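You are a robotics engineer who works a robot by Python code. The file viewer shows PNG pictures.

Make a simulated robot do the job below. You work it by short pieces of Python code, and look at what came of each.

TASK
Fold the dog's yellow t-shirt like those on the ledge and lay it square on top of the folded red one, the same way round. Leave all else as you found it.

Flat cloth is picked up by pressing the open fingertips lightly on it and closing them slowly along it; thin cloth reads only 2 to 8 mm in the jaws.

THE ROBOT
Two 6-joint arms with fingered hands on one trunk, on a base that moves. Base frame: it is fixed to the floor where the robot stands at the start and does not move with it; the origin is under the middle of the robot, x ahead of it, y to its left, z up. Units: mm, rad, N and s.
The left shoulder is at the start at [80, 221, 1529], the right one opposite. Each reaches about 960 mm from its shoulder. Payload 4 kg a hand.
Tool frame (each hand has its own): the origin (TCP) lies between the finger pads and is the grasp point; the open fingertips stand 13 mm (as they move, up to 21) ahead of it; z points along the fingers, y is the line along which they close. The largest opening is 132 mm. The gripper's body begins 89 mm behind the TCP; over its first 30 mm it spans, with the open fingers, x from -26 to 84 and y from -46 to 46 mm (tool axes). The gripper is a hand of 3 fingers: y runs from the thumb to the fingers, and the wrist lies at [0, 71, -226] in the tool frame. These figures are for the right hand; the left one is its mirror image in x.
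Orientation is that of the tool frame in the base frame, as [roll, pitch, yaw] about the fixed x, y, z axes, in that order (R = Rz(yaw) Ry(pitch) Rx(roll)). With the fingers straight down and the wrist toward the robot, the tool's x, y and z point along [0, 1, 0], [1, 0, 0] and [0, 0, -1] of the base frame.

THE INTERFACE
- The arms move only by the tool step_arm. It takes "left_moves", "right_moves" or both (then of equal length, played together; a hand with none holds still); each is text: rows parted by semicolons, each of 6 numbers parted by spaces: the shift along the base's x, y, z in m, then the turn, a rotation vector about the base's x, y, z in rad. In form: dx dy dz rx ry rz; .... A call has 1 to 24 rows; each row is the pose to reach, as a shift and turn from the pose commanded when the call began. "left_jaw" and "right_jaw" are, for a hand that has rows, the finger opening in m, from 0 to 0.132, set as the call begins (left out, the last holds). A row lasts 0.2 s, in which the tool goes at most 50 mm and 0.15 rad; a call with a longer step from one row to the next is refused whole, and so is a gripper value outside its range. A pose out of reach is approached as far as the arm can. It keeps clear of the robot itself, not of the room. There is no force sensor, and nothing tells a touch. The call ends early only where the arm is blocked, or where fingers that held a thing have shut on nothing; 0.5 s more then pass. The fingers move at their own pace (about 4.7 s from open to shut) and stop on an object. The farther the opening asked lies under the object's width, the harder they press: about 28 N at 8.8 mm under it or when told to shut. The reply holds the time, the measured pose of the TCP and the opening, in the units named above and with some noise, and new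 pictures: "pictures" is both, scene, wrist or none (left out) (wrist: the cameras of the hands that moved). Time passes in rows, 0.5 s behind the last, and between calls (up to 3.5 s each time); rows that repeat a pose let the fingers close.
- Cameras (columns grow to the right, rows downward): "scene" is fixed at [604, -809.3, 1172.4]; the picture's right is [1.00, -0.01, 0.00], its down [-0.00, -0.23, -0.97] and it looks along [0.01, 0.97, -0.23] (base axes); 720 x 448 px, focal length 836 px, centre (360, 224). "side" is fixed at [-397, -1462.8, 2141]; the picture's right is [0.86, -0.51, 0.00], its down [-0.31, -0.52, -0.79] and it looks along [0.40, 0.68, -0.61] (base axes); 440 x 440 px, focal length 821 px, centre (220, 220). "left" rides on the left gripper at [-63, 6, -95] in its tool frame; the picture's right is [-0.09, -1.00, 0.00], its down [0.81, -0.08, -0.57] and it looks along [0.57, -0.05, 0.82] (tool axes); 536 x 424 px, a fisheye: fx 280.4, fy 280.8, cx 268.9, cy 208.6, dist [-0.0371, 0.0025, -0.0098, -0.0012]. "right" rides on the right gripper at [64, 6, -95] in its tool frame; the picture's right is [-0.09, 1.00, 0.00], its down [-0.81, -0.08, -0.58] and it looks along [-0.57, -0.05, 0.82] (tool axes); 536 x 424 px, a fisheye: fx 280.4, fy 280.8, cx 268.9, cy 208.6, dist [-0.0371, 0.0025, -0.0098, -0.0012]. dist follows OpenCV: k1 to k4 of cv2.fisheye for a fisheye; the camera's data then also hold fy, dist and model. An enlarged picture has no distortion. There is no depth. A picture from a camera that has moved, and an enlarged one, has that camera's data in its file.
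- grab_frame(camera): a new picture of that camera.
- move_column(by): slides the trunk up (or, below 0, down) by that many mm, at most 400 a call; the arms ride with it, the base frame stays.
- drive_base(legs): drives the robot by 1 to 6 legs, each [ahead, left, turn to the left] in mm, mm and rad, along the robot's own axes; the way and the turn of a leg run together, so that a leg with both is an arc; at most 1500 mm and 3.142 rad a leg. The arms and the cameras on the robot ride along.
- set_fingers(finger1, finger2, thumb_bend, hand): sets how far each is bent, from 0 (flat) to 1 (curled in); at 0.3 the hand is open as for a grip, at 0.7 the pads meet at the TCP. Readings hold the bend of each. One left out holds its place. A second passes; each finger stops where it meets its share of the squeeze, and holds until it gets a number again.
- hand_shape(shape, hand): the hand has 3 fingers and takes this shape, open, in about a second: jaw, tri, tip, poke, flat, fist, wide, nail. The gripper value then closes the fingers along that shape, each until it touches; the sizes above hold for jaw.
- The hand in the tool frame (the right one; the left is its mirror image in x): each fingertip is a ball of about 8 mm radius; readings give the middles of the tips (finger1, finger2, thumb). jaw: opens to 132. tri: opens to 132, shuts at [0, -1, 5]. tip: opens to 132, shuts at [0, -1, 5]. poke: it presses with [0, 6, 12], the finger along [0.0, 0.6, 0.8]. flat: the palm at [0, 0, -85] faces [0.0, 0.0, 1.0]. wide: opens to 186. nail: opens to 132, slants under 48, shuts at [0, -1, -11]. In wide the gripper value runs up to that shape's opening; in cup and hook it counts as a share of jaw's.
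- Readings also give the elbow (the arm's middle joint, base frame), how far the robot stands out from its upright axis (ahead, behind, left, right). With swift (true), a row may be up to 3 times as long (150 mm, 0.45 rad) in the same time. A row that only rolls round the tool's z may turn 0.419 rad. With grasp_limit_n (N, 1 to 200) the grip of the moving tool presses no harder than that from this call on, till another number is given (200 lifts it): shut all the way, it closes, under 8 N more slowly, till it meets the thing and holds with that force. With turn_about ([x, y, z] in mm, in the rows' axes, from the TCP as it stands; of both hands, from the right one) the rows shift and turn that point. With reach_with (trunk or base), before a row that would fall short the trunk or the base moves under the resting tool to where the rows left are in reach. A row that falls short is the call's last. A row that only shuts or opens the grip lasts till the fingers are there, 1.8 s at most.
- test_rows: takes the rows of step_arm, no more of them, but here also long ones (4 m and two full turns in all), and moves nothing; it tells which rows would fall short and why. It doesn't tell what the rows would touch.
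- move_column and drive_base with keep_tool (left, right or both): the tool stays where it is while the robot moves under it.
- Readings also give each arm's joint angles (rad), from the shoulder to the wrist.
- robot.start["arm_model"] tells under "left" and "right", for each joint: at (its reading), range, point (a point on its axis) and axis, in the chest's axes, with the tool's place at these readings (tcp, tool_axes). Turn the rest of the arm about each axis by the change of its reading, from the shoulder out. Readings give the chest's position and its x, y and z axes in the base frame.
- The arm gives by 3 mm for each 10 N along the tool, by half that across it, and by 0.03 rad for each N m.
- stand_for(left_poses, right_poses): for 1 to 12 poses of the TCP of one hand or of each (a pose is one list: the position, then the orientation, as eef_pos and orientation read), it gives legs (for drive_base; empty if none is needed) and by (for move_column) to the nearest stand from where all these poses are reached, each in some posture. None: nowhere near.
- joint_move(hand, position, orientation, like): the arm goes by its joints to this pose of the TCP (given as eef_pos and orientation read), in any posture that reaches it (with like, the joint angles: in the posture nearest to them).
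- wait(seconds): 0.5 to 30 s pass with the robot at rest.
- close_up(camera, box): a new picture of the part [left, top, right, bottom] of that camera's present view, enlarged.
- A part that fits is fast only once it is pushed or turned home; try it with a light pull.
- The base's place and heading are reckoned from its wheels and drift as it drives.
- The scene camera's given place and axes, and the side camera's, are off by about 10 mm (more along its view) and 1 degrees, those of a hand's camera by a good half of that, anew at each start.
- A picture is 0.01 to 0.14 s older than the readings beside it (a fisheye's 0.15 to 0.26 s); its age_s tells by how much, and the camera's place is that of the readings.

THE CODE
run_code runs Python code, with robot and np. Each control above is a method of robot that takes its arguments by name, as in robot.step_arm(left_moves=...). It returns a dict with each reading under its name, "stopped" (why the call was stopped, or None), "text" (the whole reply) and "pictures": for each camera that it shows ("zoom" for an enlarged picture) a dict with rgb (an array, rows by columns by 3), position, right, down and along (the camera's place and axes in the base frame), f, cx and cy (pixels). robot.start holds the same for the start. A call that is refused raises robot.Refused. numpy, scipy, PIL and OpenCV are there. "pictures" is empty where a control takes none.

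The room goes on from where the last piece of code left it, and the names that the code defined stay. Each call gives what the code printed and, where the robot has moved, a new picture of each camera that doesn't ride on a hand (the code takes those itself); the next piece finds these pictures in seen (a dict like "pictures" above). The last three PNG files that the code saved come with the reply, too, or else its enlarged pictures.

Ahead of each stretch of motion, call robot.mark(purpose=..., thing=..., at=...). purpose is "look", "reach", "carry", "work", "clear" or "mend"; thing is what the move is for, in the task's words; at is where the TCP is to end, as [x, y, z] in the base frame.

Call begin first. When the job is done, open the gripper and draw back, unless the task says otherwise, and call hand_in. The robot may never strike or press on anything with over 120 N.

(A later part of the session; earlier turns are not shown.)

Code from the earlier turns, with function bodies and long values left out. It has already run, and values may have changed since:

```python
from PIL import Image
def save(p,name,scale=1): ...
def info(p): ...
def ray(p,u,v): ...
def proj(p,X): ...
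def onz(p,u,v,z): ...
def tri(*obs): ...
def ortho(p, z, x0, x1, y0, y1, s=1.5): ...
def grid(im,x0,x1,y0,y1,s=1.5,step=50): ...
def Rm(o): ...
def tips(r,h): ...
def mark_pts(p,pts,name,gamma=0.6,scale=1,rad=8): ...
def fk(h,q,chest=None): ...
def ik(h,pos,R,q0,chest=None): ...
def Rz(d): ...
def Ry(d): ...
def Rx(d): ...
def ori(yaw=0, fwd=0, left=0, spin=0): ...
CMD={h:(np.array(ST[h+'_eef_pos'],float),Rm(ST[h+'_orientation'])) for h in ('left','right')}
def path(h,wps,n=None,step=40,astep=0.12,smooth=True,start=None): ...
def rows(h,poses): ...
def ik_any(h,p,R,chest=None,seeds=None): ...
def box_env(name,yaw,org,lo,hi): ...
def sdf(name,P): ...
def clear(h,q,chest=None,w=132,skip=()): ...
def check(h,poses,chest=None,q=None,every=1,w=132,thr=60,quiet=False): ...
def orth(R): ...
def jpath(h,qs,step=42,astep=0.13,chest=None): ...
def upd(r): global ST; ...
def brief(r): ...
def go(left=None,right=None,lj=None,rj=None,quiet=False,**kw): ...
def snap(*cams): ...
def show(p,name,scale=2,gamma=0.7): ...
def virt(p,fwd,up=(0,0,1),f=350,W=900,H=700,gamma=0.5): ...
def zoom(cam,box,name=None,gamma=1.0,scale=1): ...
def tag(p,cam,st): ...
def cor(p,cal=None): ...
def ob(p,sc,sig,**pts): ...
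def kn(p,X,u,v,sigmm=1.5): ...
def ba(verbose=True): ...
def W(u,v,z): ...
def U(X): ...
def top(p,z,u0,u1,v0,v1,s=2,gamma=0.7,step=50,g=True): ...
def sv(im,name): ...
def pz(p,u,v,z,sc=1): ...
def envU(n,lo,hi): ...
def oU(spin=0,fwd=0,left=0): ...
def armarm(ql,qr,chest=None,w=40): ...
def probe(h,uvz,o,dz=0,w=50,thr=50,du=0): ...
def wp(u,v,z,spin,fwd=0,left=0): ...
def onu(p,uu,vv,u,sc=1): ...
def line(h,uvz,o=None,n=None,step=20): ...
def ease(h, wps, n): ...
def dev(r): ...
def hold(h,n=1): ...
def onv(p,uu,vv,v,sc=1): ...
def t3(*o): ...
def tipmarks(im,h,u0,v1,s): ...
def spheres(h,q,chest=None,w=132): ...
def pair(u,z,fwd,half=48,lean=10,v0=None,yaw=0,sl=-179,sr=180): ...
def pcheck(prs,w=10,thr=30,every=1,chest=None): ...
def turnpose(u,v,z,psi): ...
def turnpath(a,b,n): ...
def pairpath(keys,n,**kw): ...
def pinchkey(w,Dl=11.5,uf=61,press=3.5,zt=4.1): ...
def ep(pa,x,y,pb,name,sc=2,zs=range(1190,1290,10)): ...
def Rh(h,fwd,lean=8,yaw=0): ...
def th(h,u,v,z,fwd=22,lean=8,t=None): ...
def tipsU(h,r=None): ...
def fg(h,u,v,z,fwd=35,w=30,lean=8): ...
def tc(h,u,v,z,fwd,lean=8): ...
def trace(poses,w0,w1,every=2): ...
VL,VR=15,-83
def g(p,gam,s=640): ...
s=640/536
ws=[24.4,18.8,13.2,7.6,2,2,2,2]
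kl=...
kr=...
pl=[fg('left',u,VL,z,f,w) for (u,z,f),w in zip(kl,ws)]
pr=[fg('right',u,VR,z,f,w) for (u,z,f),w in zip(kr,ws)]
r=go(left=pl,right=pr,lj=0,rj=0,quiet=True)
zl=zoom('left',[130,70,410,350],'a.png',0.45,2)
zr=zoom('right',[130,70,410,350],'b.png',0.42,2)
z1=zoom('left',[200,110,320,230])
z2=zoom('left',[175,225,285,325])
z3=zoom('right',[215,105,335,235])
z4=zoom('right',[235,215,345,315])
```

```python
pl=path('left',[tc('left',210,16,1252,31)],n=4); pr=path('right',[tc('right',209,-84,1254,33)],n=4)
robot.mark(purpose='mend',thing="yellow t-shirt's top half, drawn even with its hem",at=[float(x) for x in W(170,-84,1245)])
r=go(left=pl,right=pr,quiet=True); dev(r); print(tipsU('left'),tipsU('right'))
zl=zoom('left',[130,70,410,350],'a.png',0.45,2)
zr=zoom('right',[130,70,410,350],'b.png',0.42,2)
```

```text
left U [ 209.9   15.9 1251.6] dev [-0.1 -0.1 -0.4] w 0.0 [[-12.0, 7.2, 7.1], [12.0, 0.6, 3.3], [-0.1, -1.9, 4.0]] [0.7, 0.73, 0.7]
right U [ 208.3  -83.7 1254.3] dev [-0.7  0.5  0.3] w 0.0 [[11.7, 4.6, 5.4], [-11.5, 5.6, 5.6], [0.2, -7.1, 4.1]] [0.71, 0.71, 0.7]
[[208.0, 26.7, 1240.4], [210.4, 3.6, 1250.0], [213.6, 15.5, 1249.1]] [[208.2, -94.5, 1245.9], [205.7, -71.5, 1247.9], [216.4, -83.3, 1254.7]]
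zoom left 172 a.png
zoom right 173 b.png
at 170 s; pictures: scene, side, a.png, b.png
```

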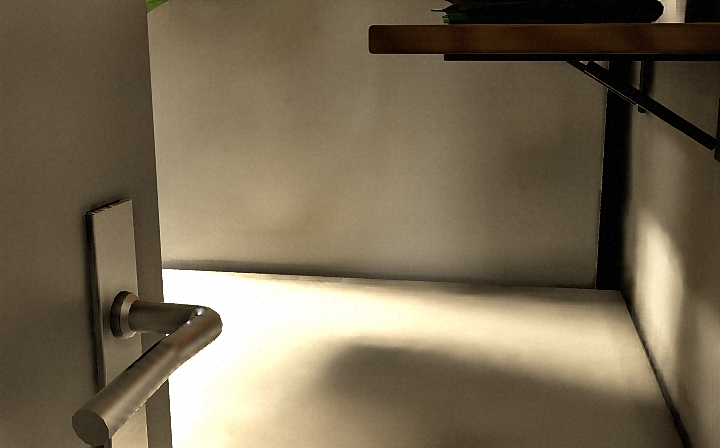

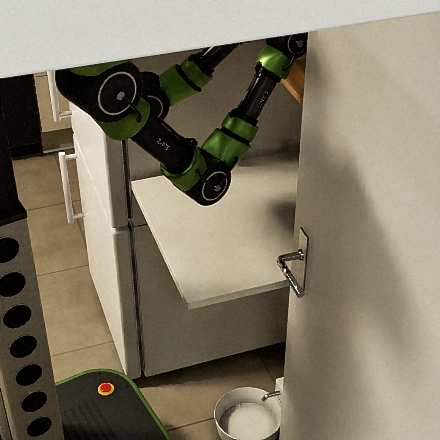

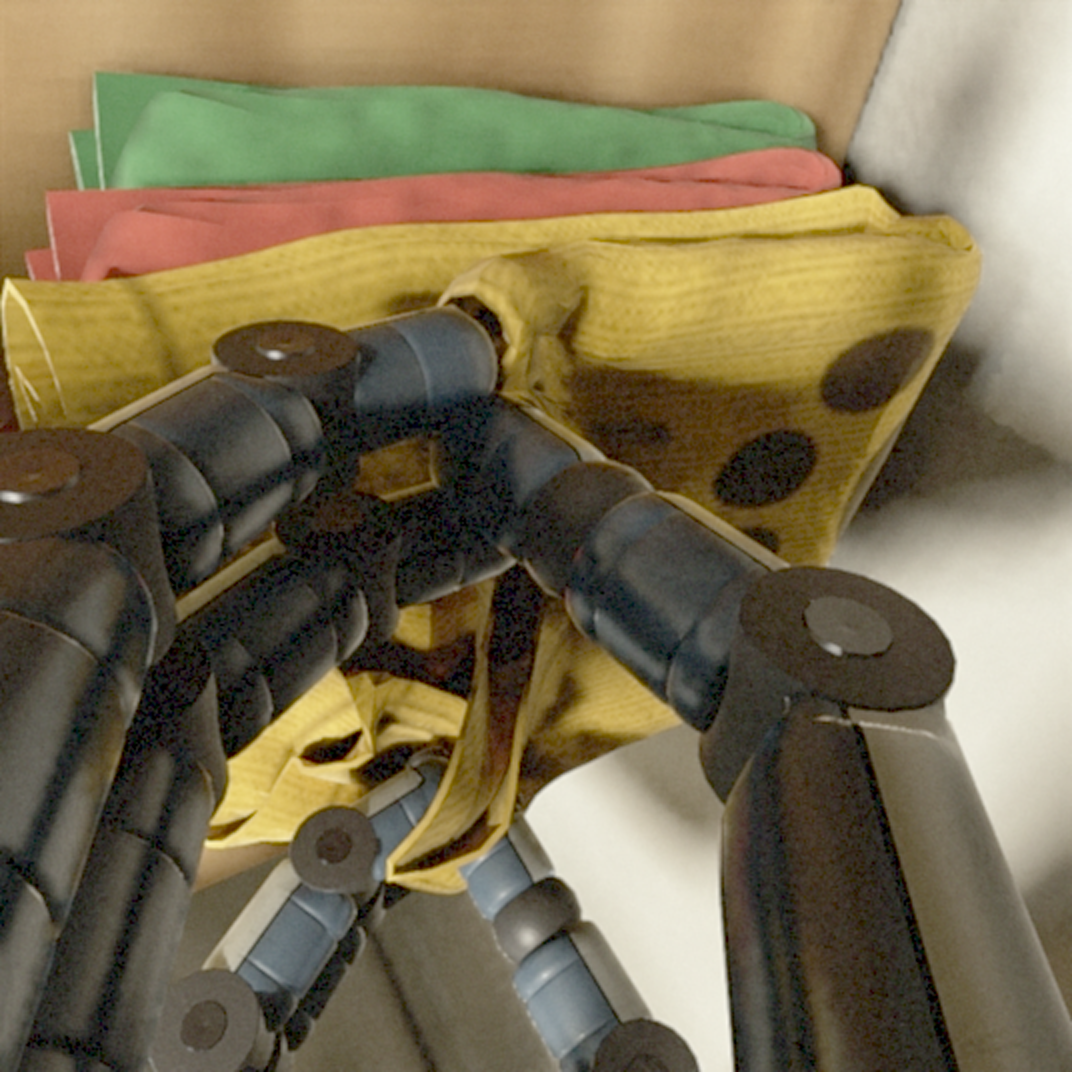

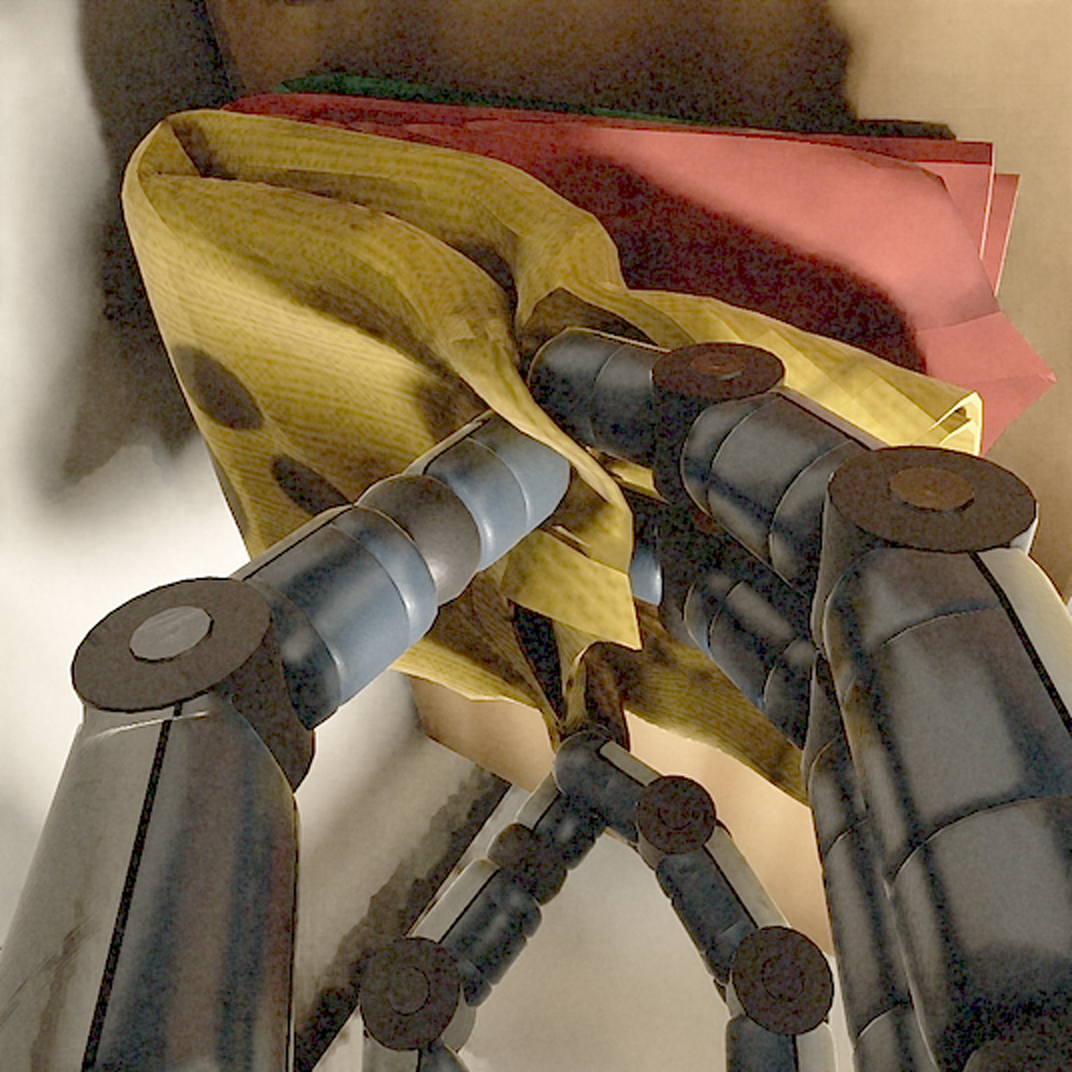

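```python
F0=U(CMD['right'][0]+CMD['right'][1]@np.array([0,6,5.])); print(F0)
kr=[(207.5,1247.5,37,2),(208,1248,41,7),(208.5,1249,44,12),(209,1250,45,15),(209,1250,45,15)]
pr=[fg('right',u,-84,z,f,w) for u,z,f,w in kr]
pl=path('left',[tc('left',211,16,1253,40)],n=5)
r=go(left=pl,right=pr,rj=15,quiet=True); dev(r); print(tipsU('left'),tipsU('right'))
zl=zoom('left',[130,70,410,350],'a.png',0.45,2)
zr=zoom('right',[130,70,410,350],'b.png',0.42,2)
```

```text
[ 206.66466982  -83.3041345  1246.57962237]
left U [ 210.7   16.1 1252.6] dev [-0.3  0.1 -0.4] w 0.0 [[-12.0, 7.2, 7.1], [12.0, 0.6, 3.3], [1.0, -0.9, 3.0]] [0.7, 0.73, 0.7]
right U [ 215.9  -83.9 1264.8] dev [-0.5  0.9  0.3] w 15.9 [[12.2, 16.3, 5.4], [-13.0, 15.9, 4.7], [-0.5, -16.9, 4.5]] [0.65, 0.65, 0.65]
[[210.6, 26.8, 1241.2], [211.4, 3.7, 1251.1], [213.2, 14.7, 1251.0]] [[209.3, -95.2, 1248.3], [206.6, -70.4, 1251.6], [230.9, -82.8, 1273.6]]
zoom left 174 a.png
zoom right 175 b.png
at 173 s; pictures: scene, side, a.png, b.png
```

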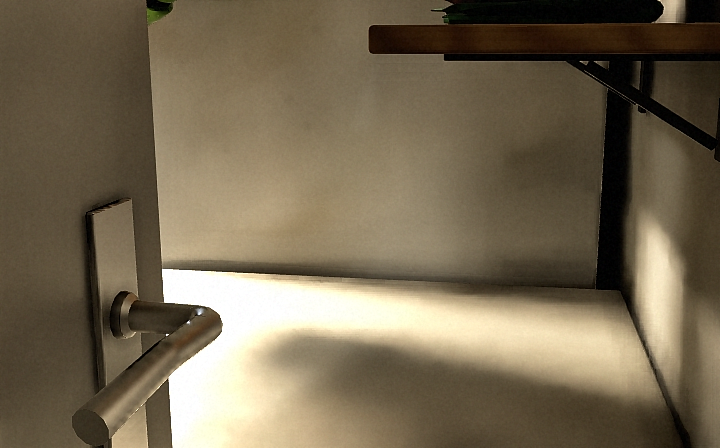

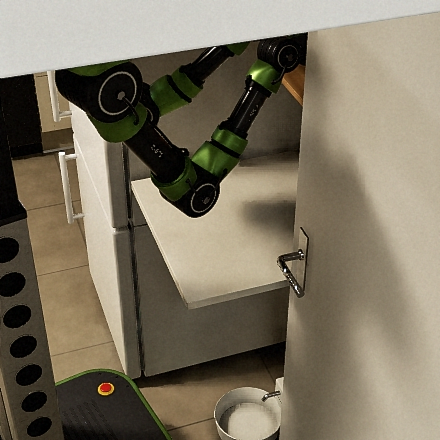

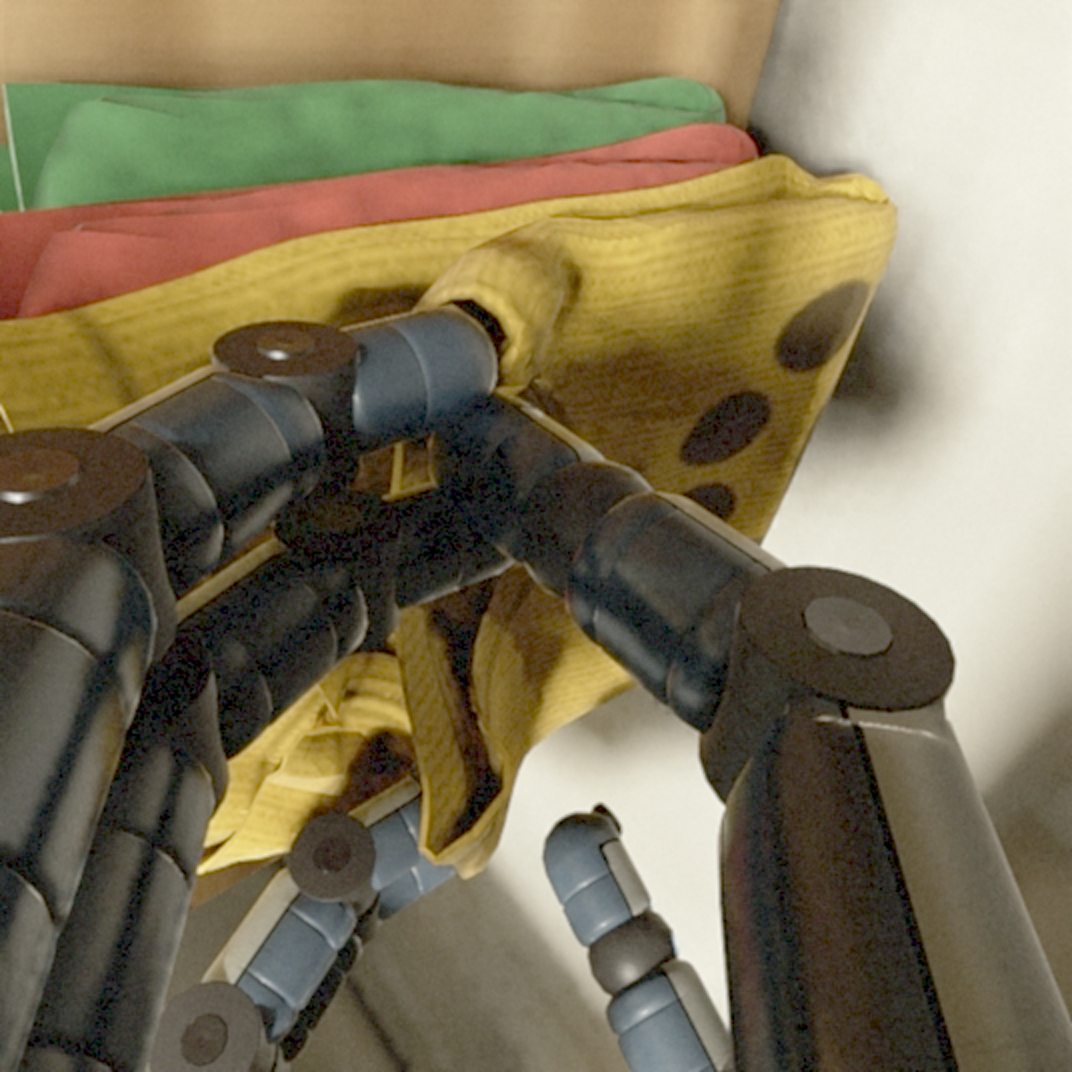

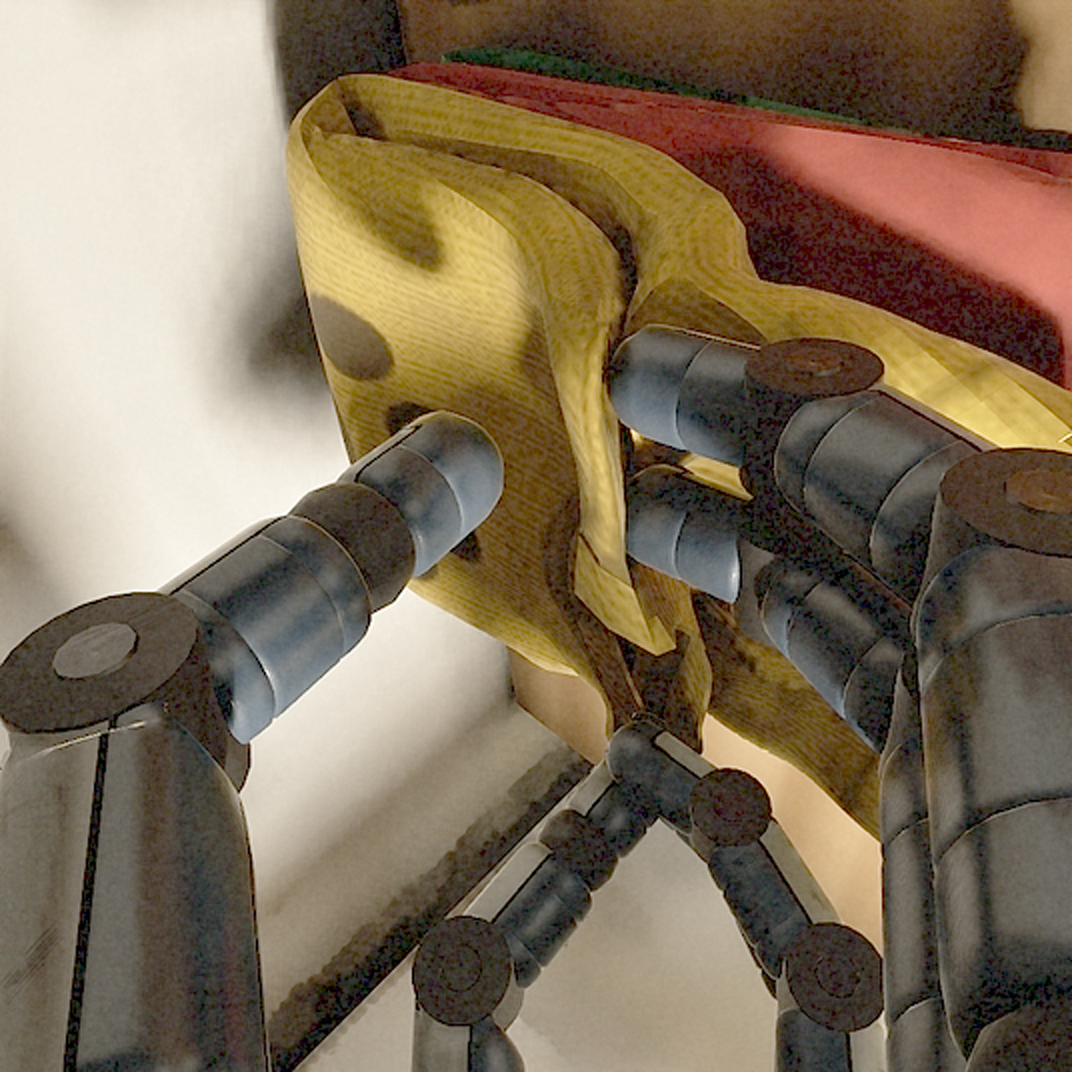

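```python
z1=zoom('left',[200,110,320,230]); z2=zoom('left',[175,225,285,325]); z3=zoom('right',[245,105,365,235]); z4=zoom('right',[245,195,355,305])
Image.fromarray(np.vstack([np.hstack([g(z1,.38),g(z2,.45)]),np.hstack([g(z3,.38),g(z4,.35)])])).save('a.png')
print('colRtip',t3((zl,425,855,2),(zr,675,648,2)),'sh in',t3((zl,470,878,2),(zr,600,535,2)))
print('ruck top',[onv(zr,640,305,v,2).tolist() for v in (-92,-96,-100)])
```

```text
zoom left 176 None
zoom left 177 None
zoom right 178 None
zoom right 179 None
colRtip (array([ 196.1,  -59.9, 1263.5]), [0.1, 0.1]) sh in (array([ 206.8,  -79.2, 1265.9]), [1.0, 1.0])
ruck top [[229.0, -92.0, 1231.2], [224.4, -96.0, 1236.7], [219.9, -100.0, 1242.2]]
at 173 s; pictures: a.png
```

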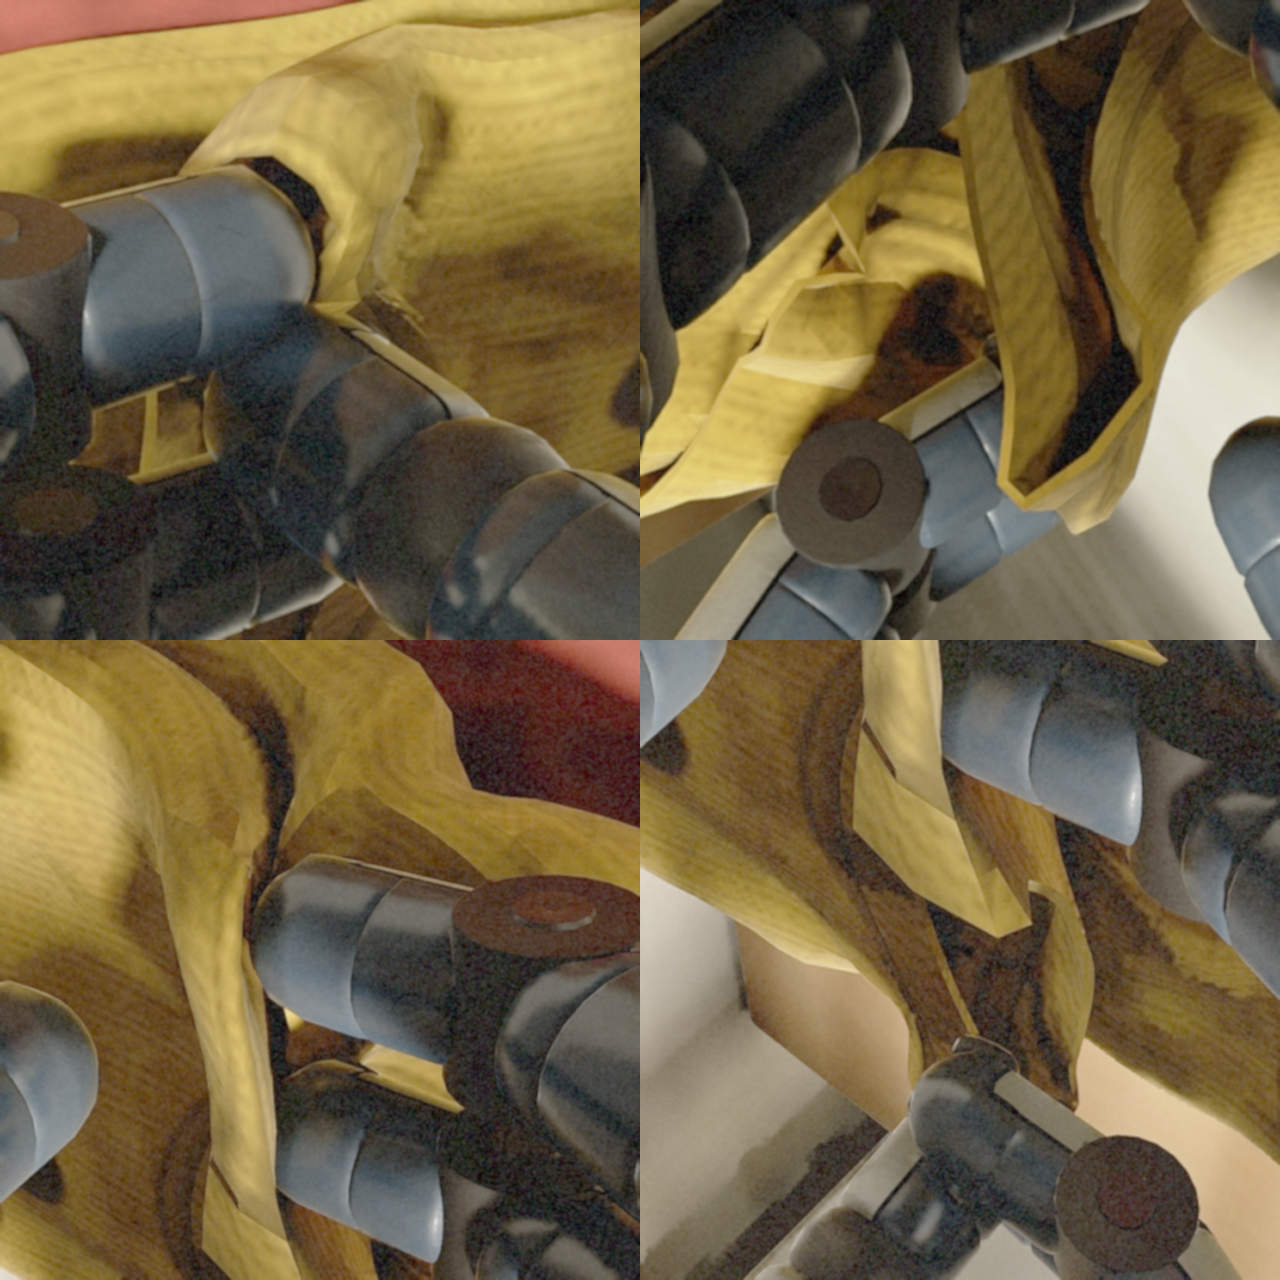

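```python
kr=[(209,1250.5,45,9.5),(209,1251,45,4),(209,1251.5,45,0),(209,1252,45,0),(209,1252,45,0)]
pr=[fg('right',u,-84,z,f,w) for u,z,f,w in kr]; pl=hold('left',5)
pr+=path('right',[tc('right',198,-84,1263,47),tc('right',183,-84,1262,48)],n=6,start=pr[-1])
pl+=path('left',[tc('left',198,15,1258,45),tc('left',182,14,1258,48)],n=6)
r=go(left=pl,right=pr,rj=0,quiet=True); dev(r); print(tipsU('left'),tipsU('right'))
zl=zoom('left',[110,40,400,330],'a.png',0.45,2)
zr=zoom('right',[140,40,430,330],'b.png',0.42,2)
```

```text
left U [ 182.    13.9 1257.1] dev [ 0.  -0.1 -0.9] w 0.0 [[-12.0, 7.2, 7.1], [12.0, 0.6, 3.3], [1.0, -0.9, 3.0]] [0.7, 0.73, 0.7]
right U [ 181.7  -83.6 1262.3] dev [-1.2  0.6  0.3] w 0.0 [[12.2, 4.3, 6.1], [-11.9, 5.8, 5.5], [-0.2, -3.6, 4.9]] [0.71, 0.71, 0.7]
[[183.5, 24.6, 1245.7], [182.9, 1.5, 1255.8], [184.7, 12.5, 1255.9]] [[184.5, -94.9, 1253.9], [180.6, -71.1, 1255.4], [187.7, -82.8, 1261.7]]
zoom left 180 a.png
zoom right 181 b.png
at 176 s; pictures: scene, side, a.png, b.png
```

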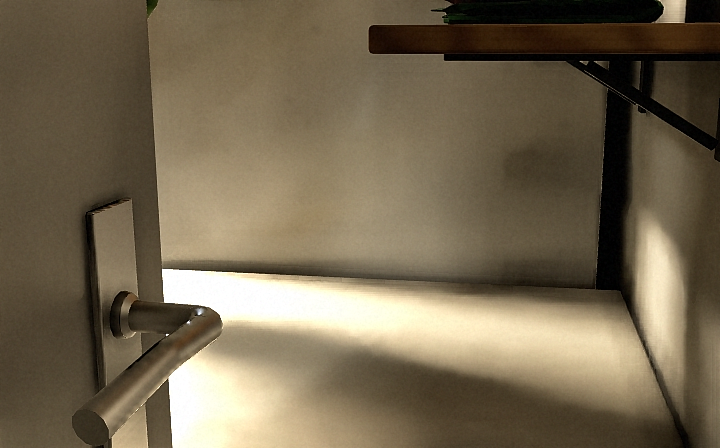

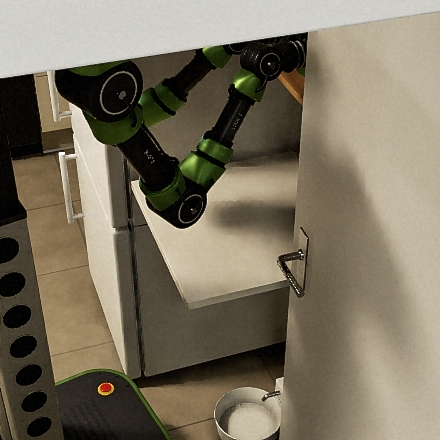

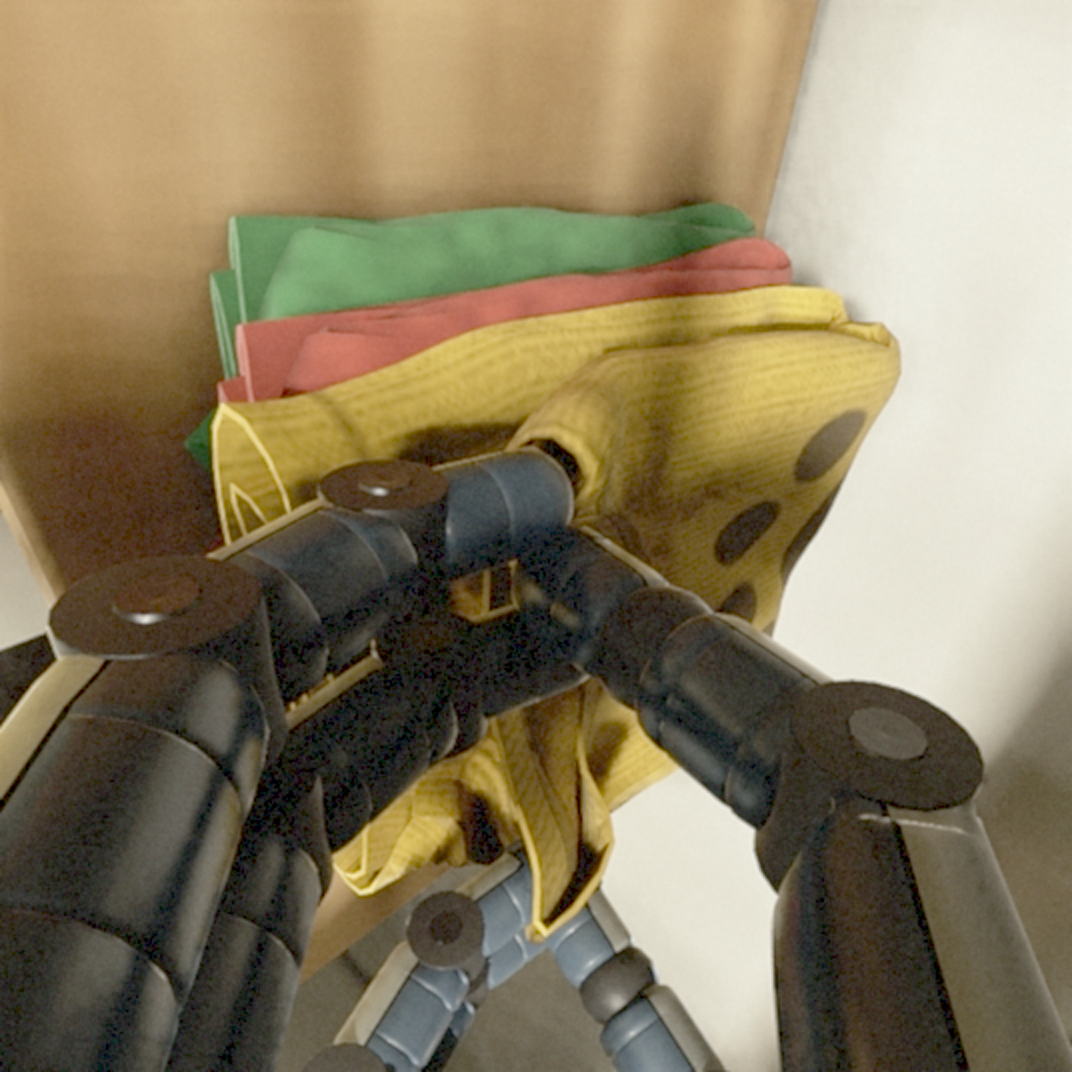

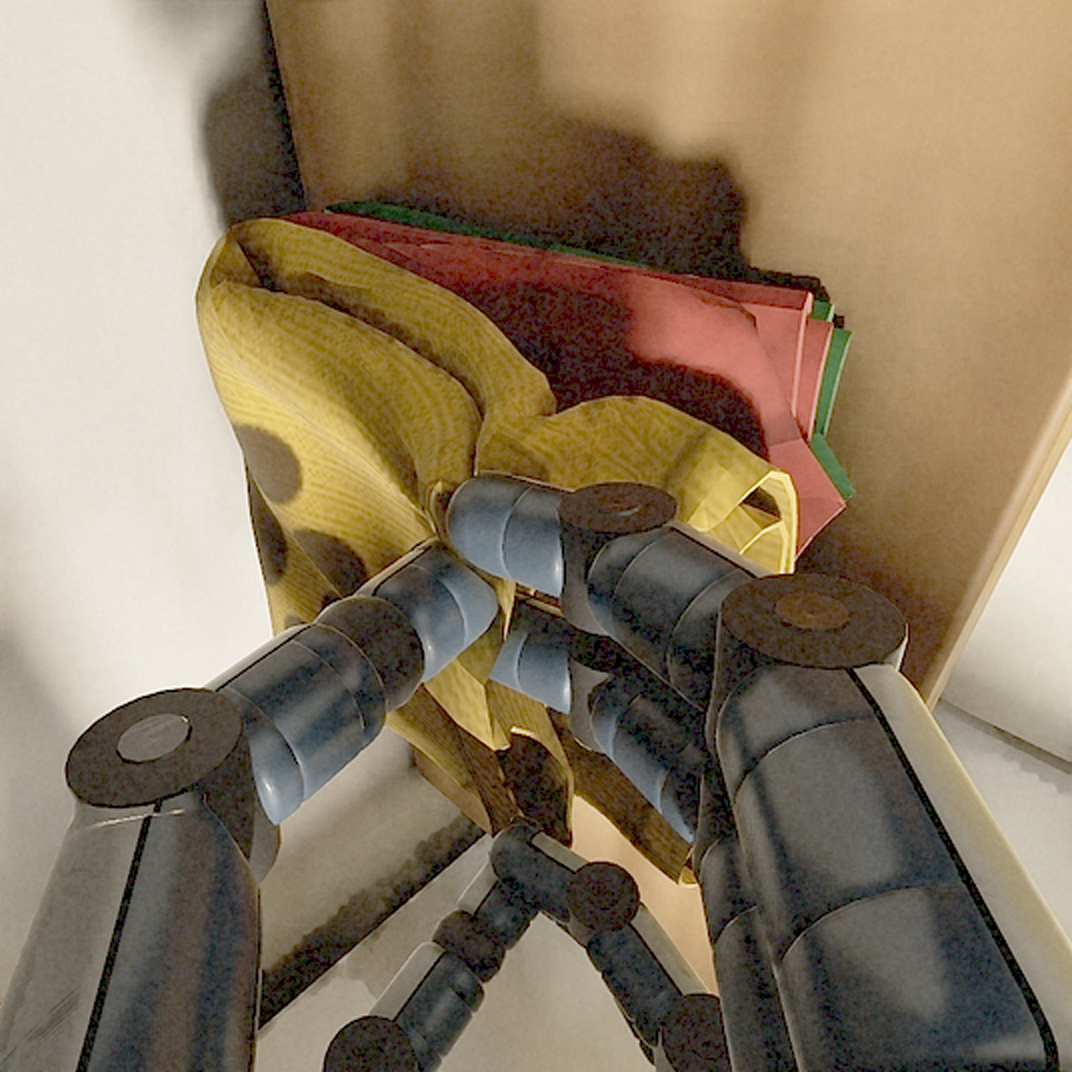

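```python
z3=zoom('right',[235,95,365,205],'a.png',0.38,2); z2=zoom('left',[185,215,285,305],'b.png',0.42,2)
print('hemR',t3((zl,360,893,2),(zr,785,472,2)),'hemL',t3((zl,222,403,2),(zr,690,882,2)))
print('kink',[onv(zr,553,412,v,2).tolist() for v in (-90,-95,-100,-105)],[onv(zr,482,440,v,2).tolist() for v in (-90,-95,-100)])
print('fold R',[onv(zr,198,300,v,2).tolist() for v in (-100,-104,-109)],[onv(zr,235,228,v,2).tolist() for v in (-104,-109,-113)])
print('fold L',[onv(zl,900,360,v,2).tolist() for v in (22,26,30)],'red',[onv(zl,792,275,v,2).tolist() for v in (27,)])
print('toe2',[pz(zl,745,532,z,2).tolist() for z in (1232,1236,1240)],t3((zl,738,605,2),(zr,325,560,2)))
```

```text
zoom right 182 a.png
zoom left 183 b.png
hemR (array([ 158.3,  -96.4, 1219.1]), [0.0, 0.0]) hemL (array([ 158.5,   34.7, 1215. ]), [2.5, 2.5])
kink [[209.5, -90.0, 1216.5], [202.7, -95.0, 1223.8], [195.9, -100.0, 1231.2], [189.2, -105.0, 1238.5]] [[212.7, -90.0, 1233.3], [205.7, -95.0, 1239.5], [198.7, -100.0, 1245.8]]
fold R [[309.6, -100.0, 1239.9], [297.0, -104.0, 1245.3], [281.3, -109.0, 1251.9]] [[345.1, -104.0, 1206.8], [325.3, -109.0, 1216.7], [309.5, -113.0, 1224.7]]
fold L [[295.6, 22.0, 1252.9], [284.8, 26.0, 1256.8], [274.1, 30.0, 1260.6]] red [[307.6, 27.0, 1213.4]]
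toe2 [[284.8, -33.5, 1232.0], [276.8, -27.8, 1236.0], [268.9, -22.0, 1240.0]] (array([ 266.3,  -41.8, 1245.6]), [0.2, 0.2])
at 176 s; pictures: a.png, b.png
```

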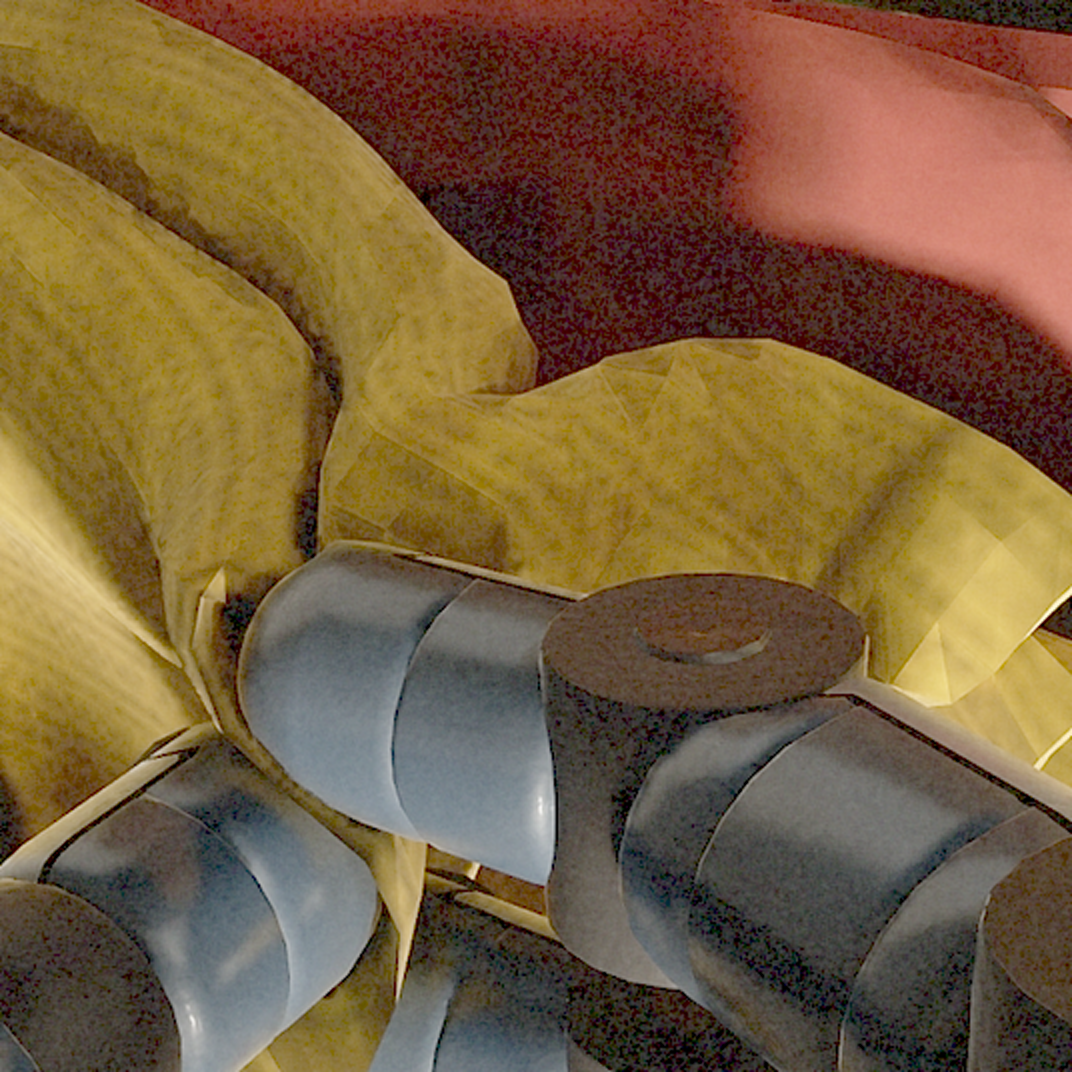

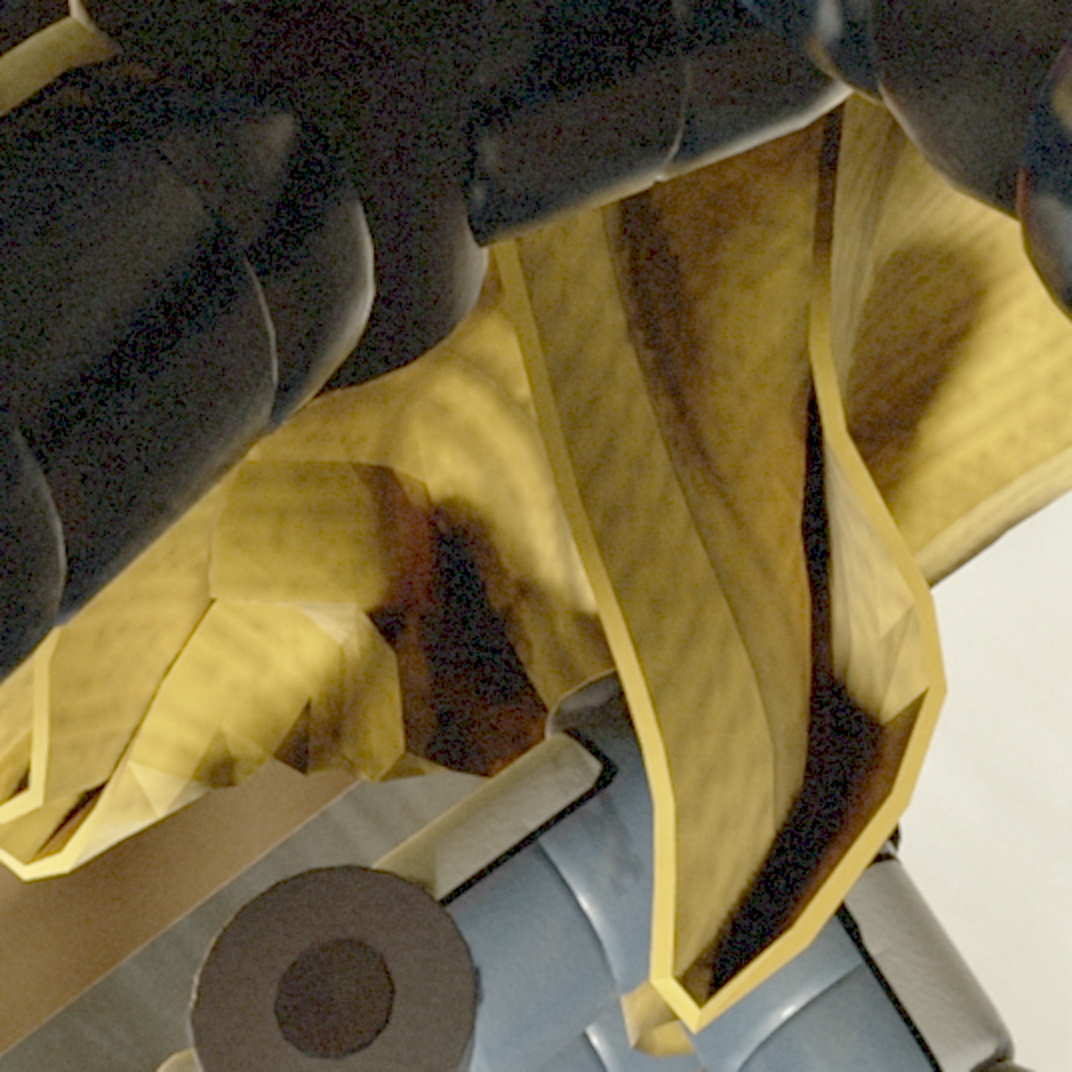

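```python
print([onv(z2,590,600,v,2).tolist() for v in (-65,-75,-84)])
robot.mark(purpose='mend',thing="yellow t-shirt's hem flap, caught at the right fingers",at=[float(x) for x in CMD['right'][0]])
r=robot.set_fingers(finger1=0.53,thumb_bend=0.64,hand='right'); upd(r); print(r['stopped']); dev(r); print(tipsU('right'))
zl=zoom('left',[170,200,300,320],'a.png',0.45,2)
zr=zoom('right',[170,70,400,300],'b.png',0.42,2)
```

```text
[[187.7, -65.0, 1244.1], [192.4, -75.0, 1239.3], [196.6, -84.0, 1235.0]]
None
left U [ 182.4   13.9 1256.9] dev [ 0.4 -0.1 -1.1] w 0.0 [[-12.0, 7.2, 7.1], [12.0, 0.6, 3.3], [1.0, -0.9, 3.0]] [0.7, 0.73, 0.7]
right U [ 182.2  -83.5 1262.1] dev [-0.7  0.6  0.1] w 44.1 [[12.2, 36.2, 5.1], [-11.4, -13.3, -2.6], [-0.4, -22.6, 4.8]] [0.53, 0.79, 0.63]
[[162.9, -95.1, 1230.8], [188.0, -72.6, 1274.7], [200.8, -82.4, 1275.7]]
zoom left 184 a.png
zoom right 185 b.png
at 177 s; pictures: scene, side, a.png, b.png
```

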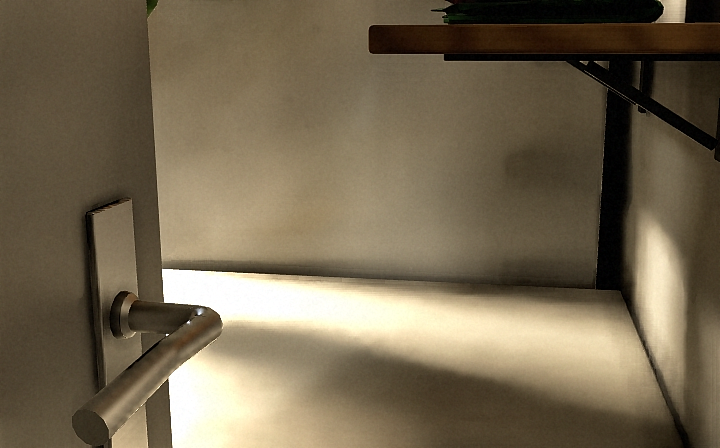

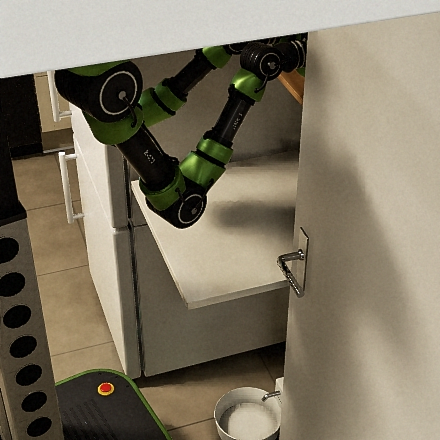

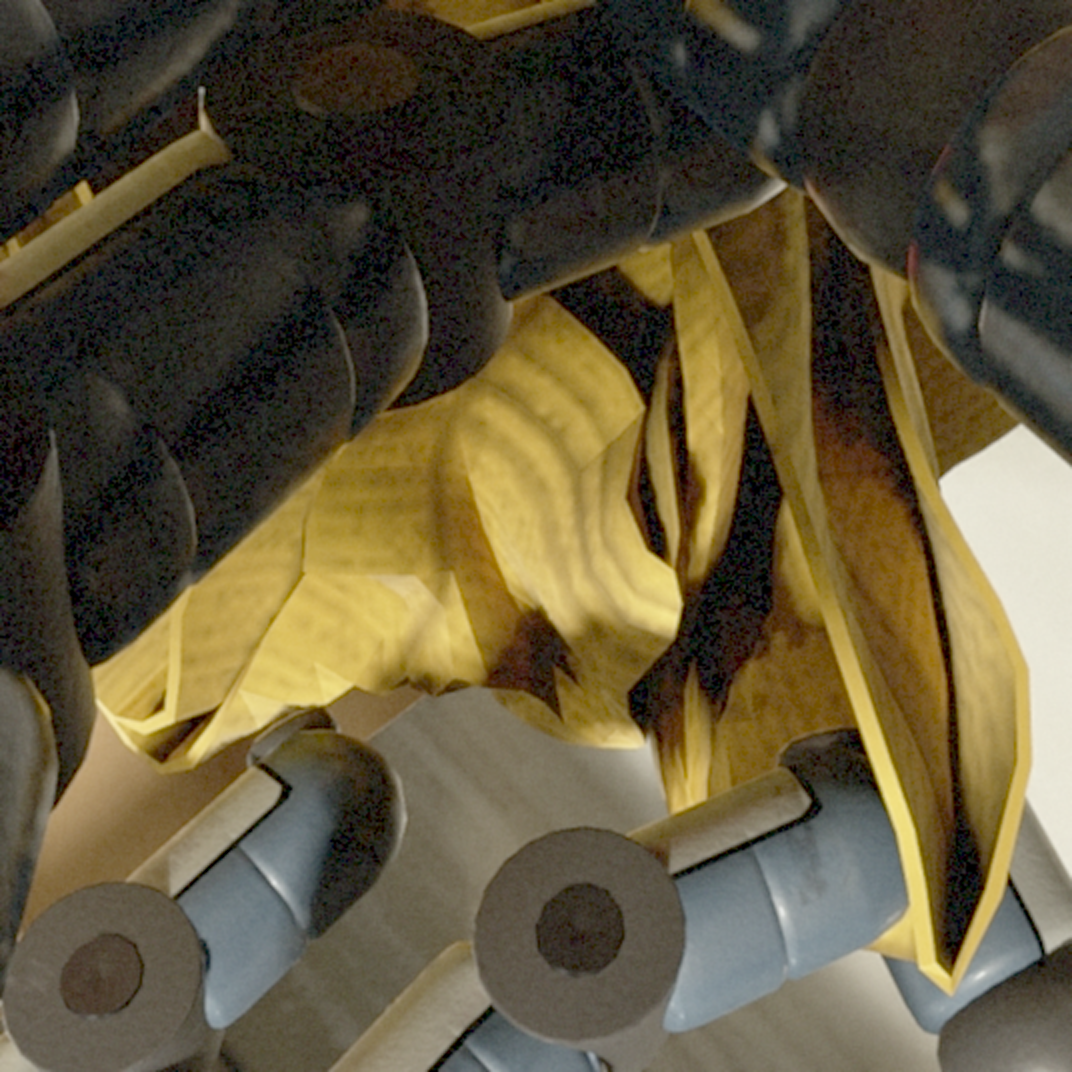

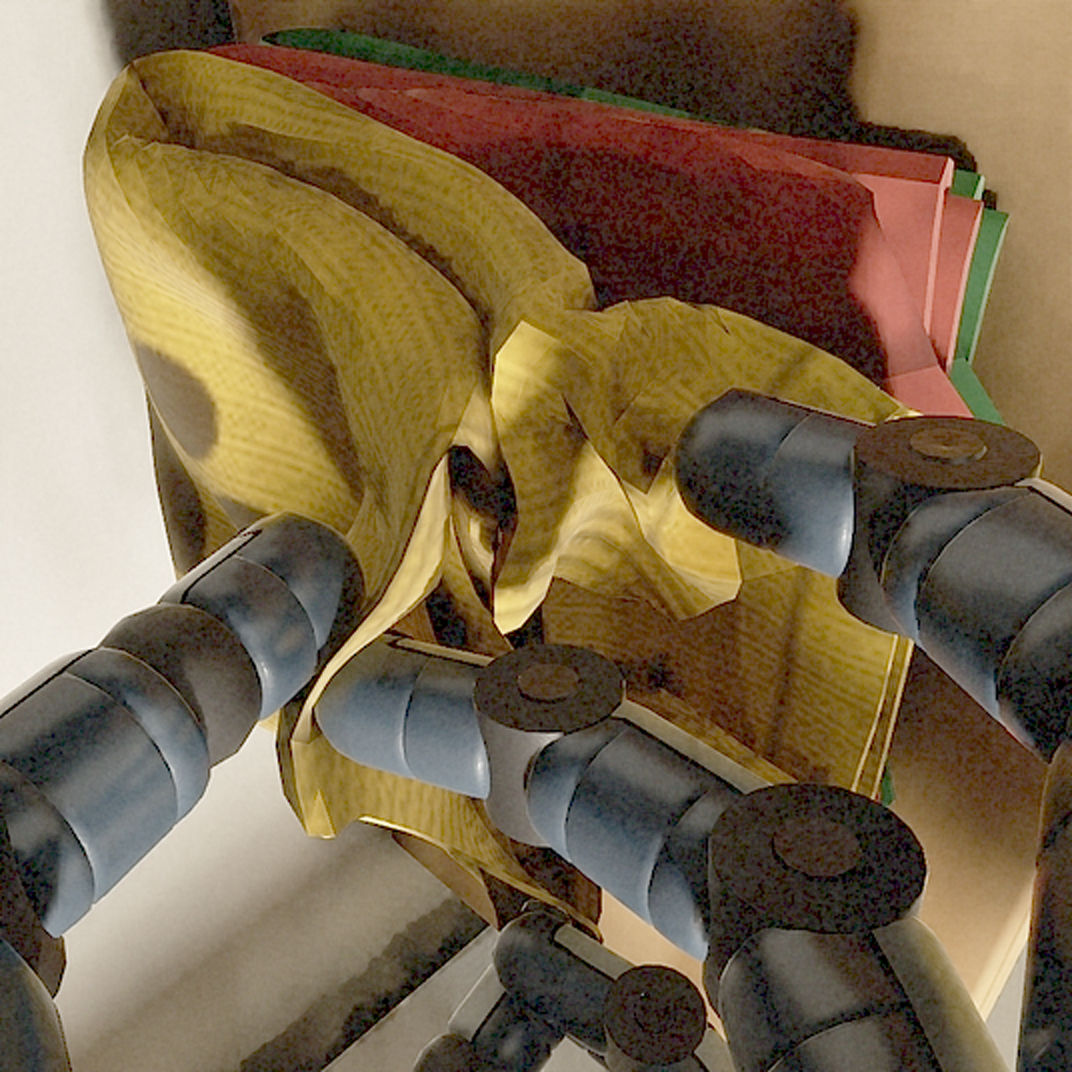

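```python
for k,(a,b) in dict(crest_in=((682,603),(497,625)),crest_out=((643,745),(525,322)),crest2=((628,690),(495,360)),seamtop=((643,408),(505,635)),flapend=((303,573),(738,592)),flapmid=((455,572),(650,490)),foot=((305,470),(700,617)),corner=((175,772),(910,410))).items():
    print(k,t3((zl,*a,2),(zr,*b,2)))
im1=top(zl,1225,130,260,-130,0,s=4,gamma=0.45,step=20); im2=top(zr,1225,130,260,-130,0,s=4,gamma=0.42,step=20)
sv(np.hstack([im1,im2]),'c.png')
```

```text
crest_in (array([ 192.1,  -67. , 1252.2]), [0.6, 0.6])
crest_out (array([ 195.2, -105.6, 1243.8]), [1.3, 1.3])
crest2 (array([ 197.8,  -99.8, 1242.6]), [1.6, 1.6])
seamtop (array([ 198.5,  -54.9, 1242.5]), [2.6, 2.6])
flapend (array([ 171.2,  -68.2, 1227.4]), [1.0, 1.0])
flapmid (array([ 185.1,  -79.7, 1229.9]), [0.5, 0.5])
foot (array([ 176. ,  -59.5, 1225.3]), [2.9, 2.9])
corner (array([ 158.4,  -96.8, 1219.9]), [0.2, 0.2])
at 177 s; pictures: c.png
```

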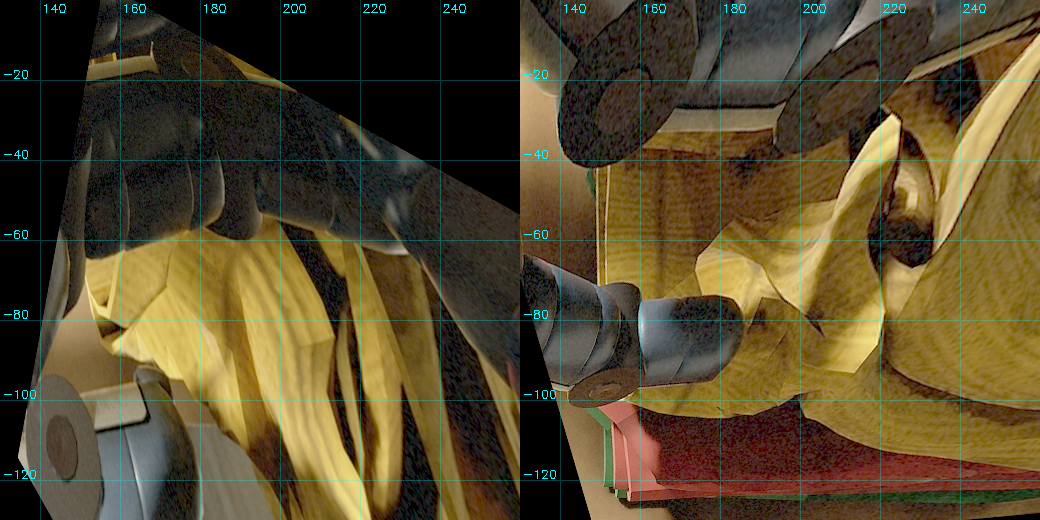

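```python
def f1(u,v,z,fwd=55,roll=10,t=(12.2,54.6,5)):
    R=Rh('right',fwd)@Rz(roll); return (W(u,v,z)-R@np.array(t),R)
pr=path('right',[f1(180,-78,1246)],n=5); pl=path('left',[tc('left',205,17,1288,55)],n=5)
print(U(pr[-1][0]))
prs=list(zip(pl,pr))+[(tc('left',208,17,1274,55),f1(183,-77,1225)),(tc('left',182,17,1272,55),f1(153,-73,1224))]
pcheck(prs,w=20,every=1,thr=40)
t=robot.test_rows(left_moves=rows('left',pl),right_moves=rows('right',pr)); print(t['text'][:60])
```

```text
[ 207.71189438  -76.18705692 1294.82380718]
0 [ 187.   15. 1264.] [-0.43  0.49  1.84 -0.21 -0.78 -2.89] [-0.21  0.37  2.07 -0.39 -0.92 -2.78] (22, 'clip', 'clip') {'pile': (24, 'finger')} {'pile': (29, 'finger')}
1 [ 191.   15. 1270.] [-0.43  0.5   1.84 -0.21 -0.76 -2.89] [-0.21  0.38  2.06 -0.43 -0.91 -2.72] (22, 'clip', 'clip') {'pile': (30, 'finger')} {'pile': (35, 'finger')}
2 [ 196.   16. 1276.] [-0.43  0.5   1.83 -0.21 -0.73 -2.89] [-0.22  0.39  2.05 -0.48 -0.89 -2.67] (21, 'clip', 'clip') {'pile': (36, 'finger')} {}
3 [ 200.   16. 1282.] [-0.42  0.51  1.82 -0.21 -0.7  -2.89] [-0.22  0.41  2.03 -0.52 -0.88 -2.62] (20, 'clip', 'clip') {} {}
4 [ 205.   17. 1288.] [-0.42  0.52  1.81 -0.22 -0.68 -2.89] [-0.23  0.42  2.02 -0.57 -0.87 -2.56] (20, 'clip', 'clip') {} {}
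5 [ 208.   17. 1274.] [-0.42  0.5   1.79 -0.23 -0.64 -2.88] [-0.23  0.39  1.99 -0.59 -0.82 -2.52] (18, 'clip', 'clip') {'pile': (34, 'finger')} {'pile': (33, 'finger')}
6 [ 182.   17. 1272.] [-0.43  0.44  1.88 -0.24 -0.68 -2.88] [-0.27  0.33  2.08 -0.63 -0.86 -2.51] (13, 'clip', 'clip') {'pile': (32, 'finger')} {'pile': (32, 'finger')}
every row is in reach
left fingertips at the last pose, as n
at 177 s; pictures: scene, side
```

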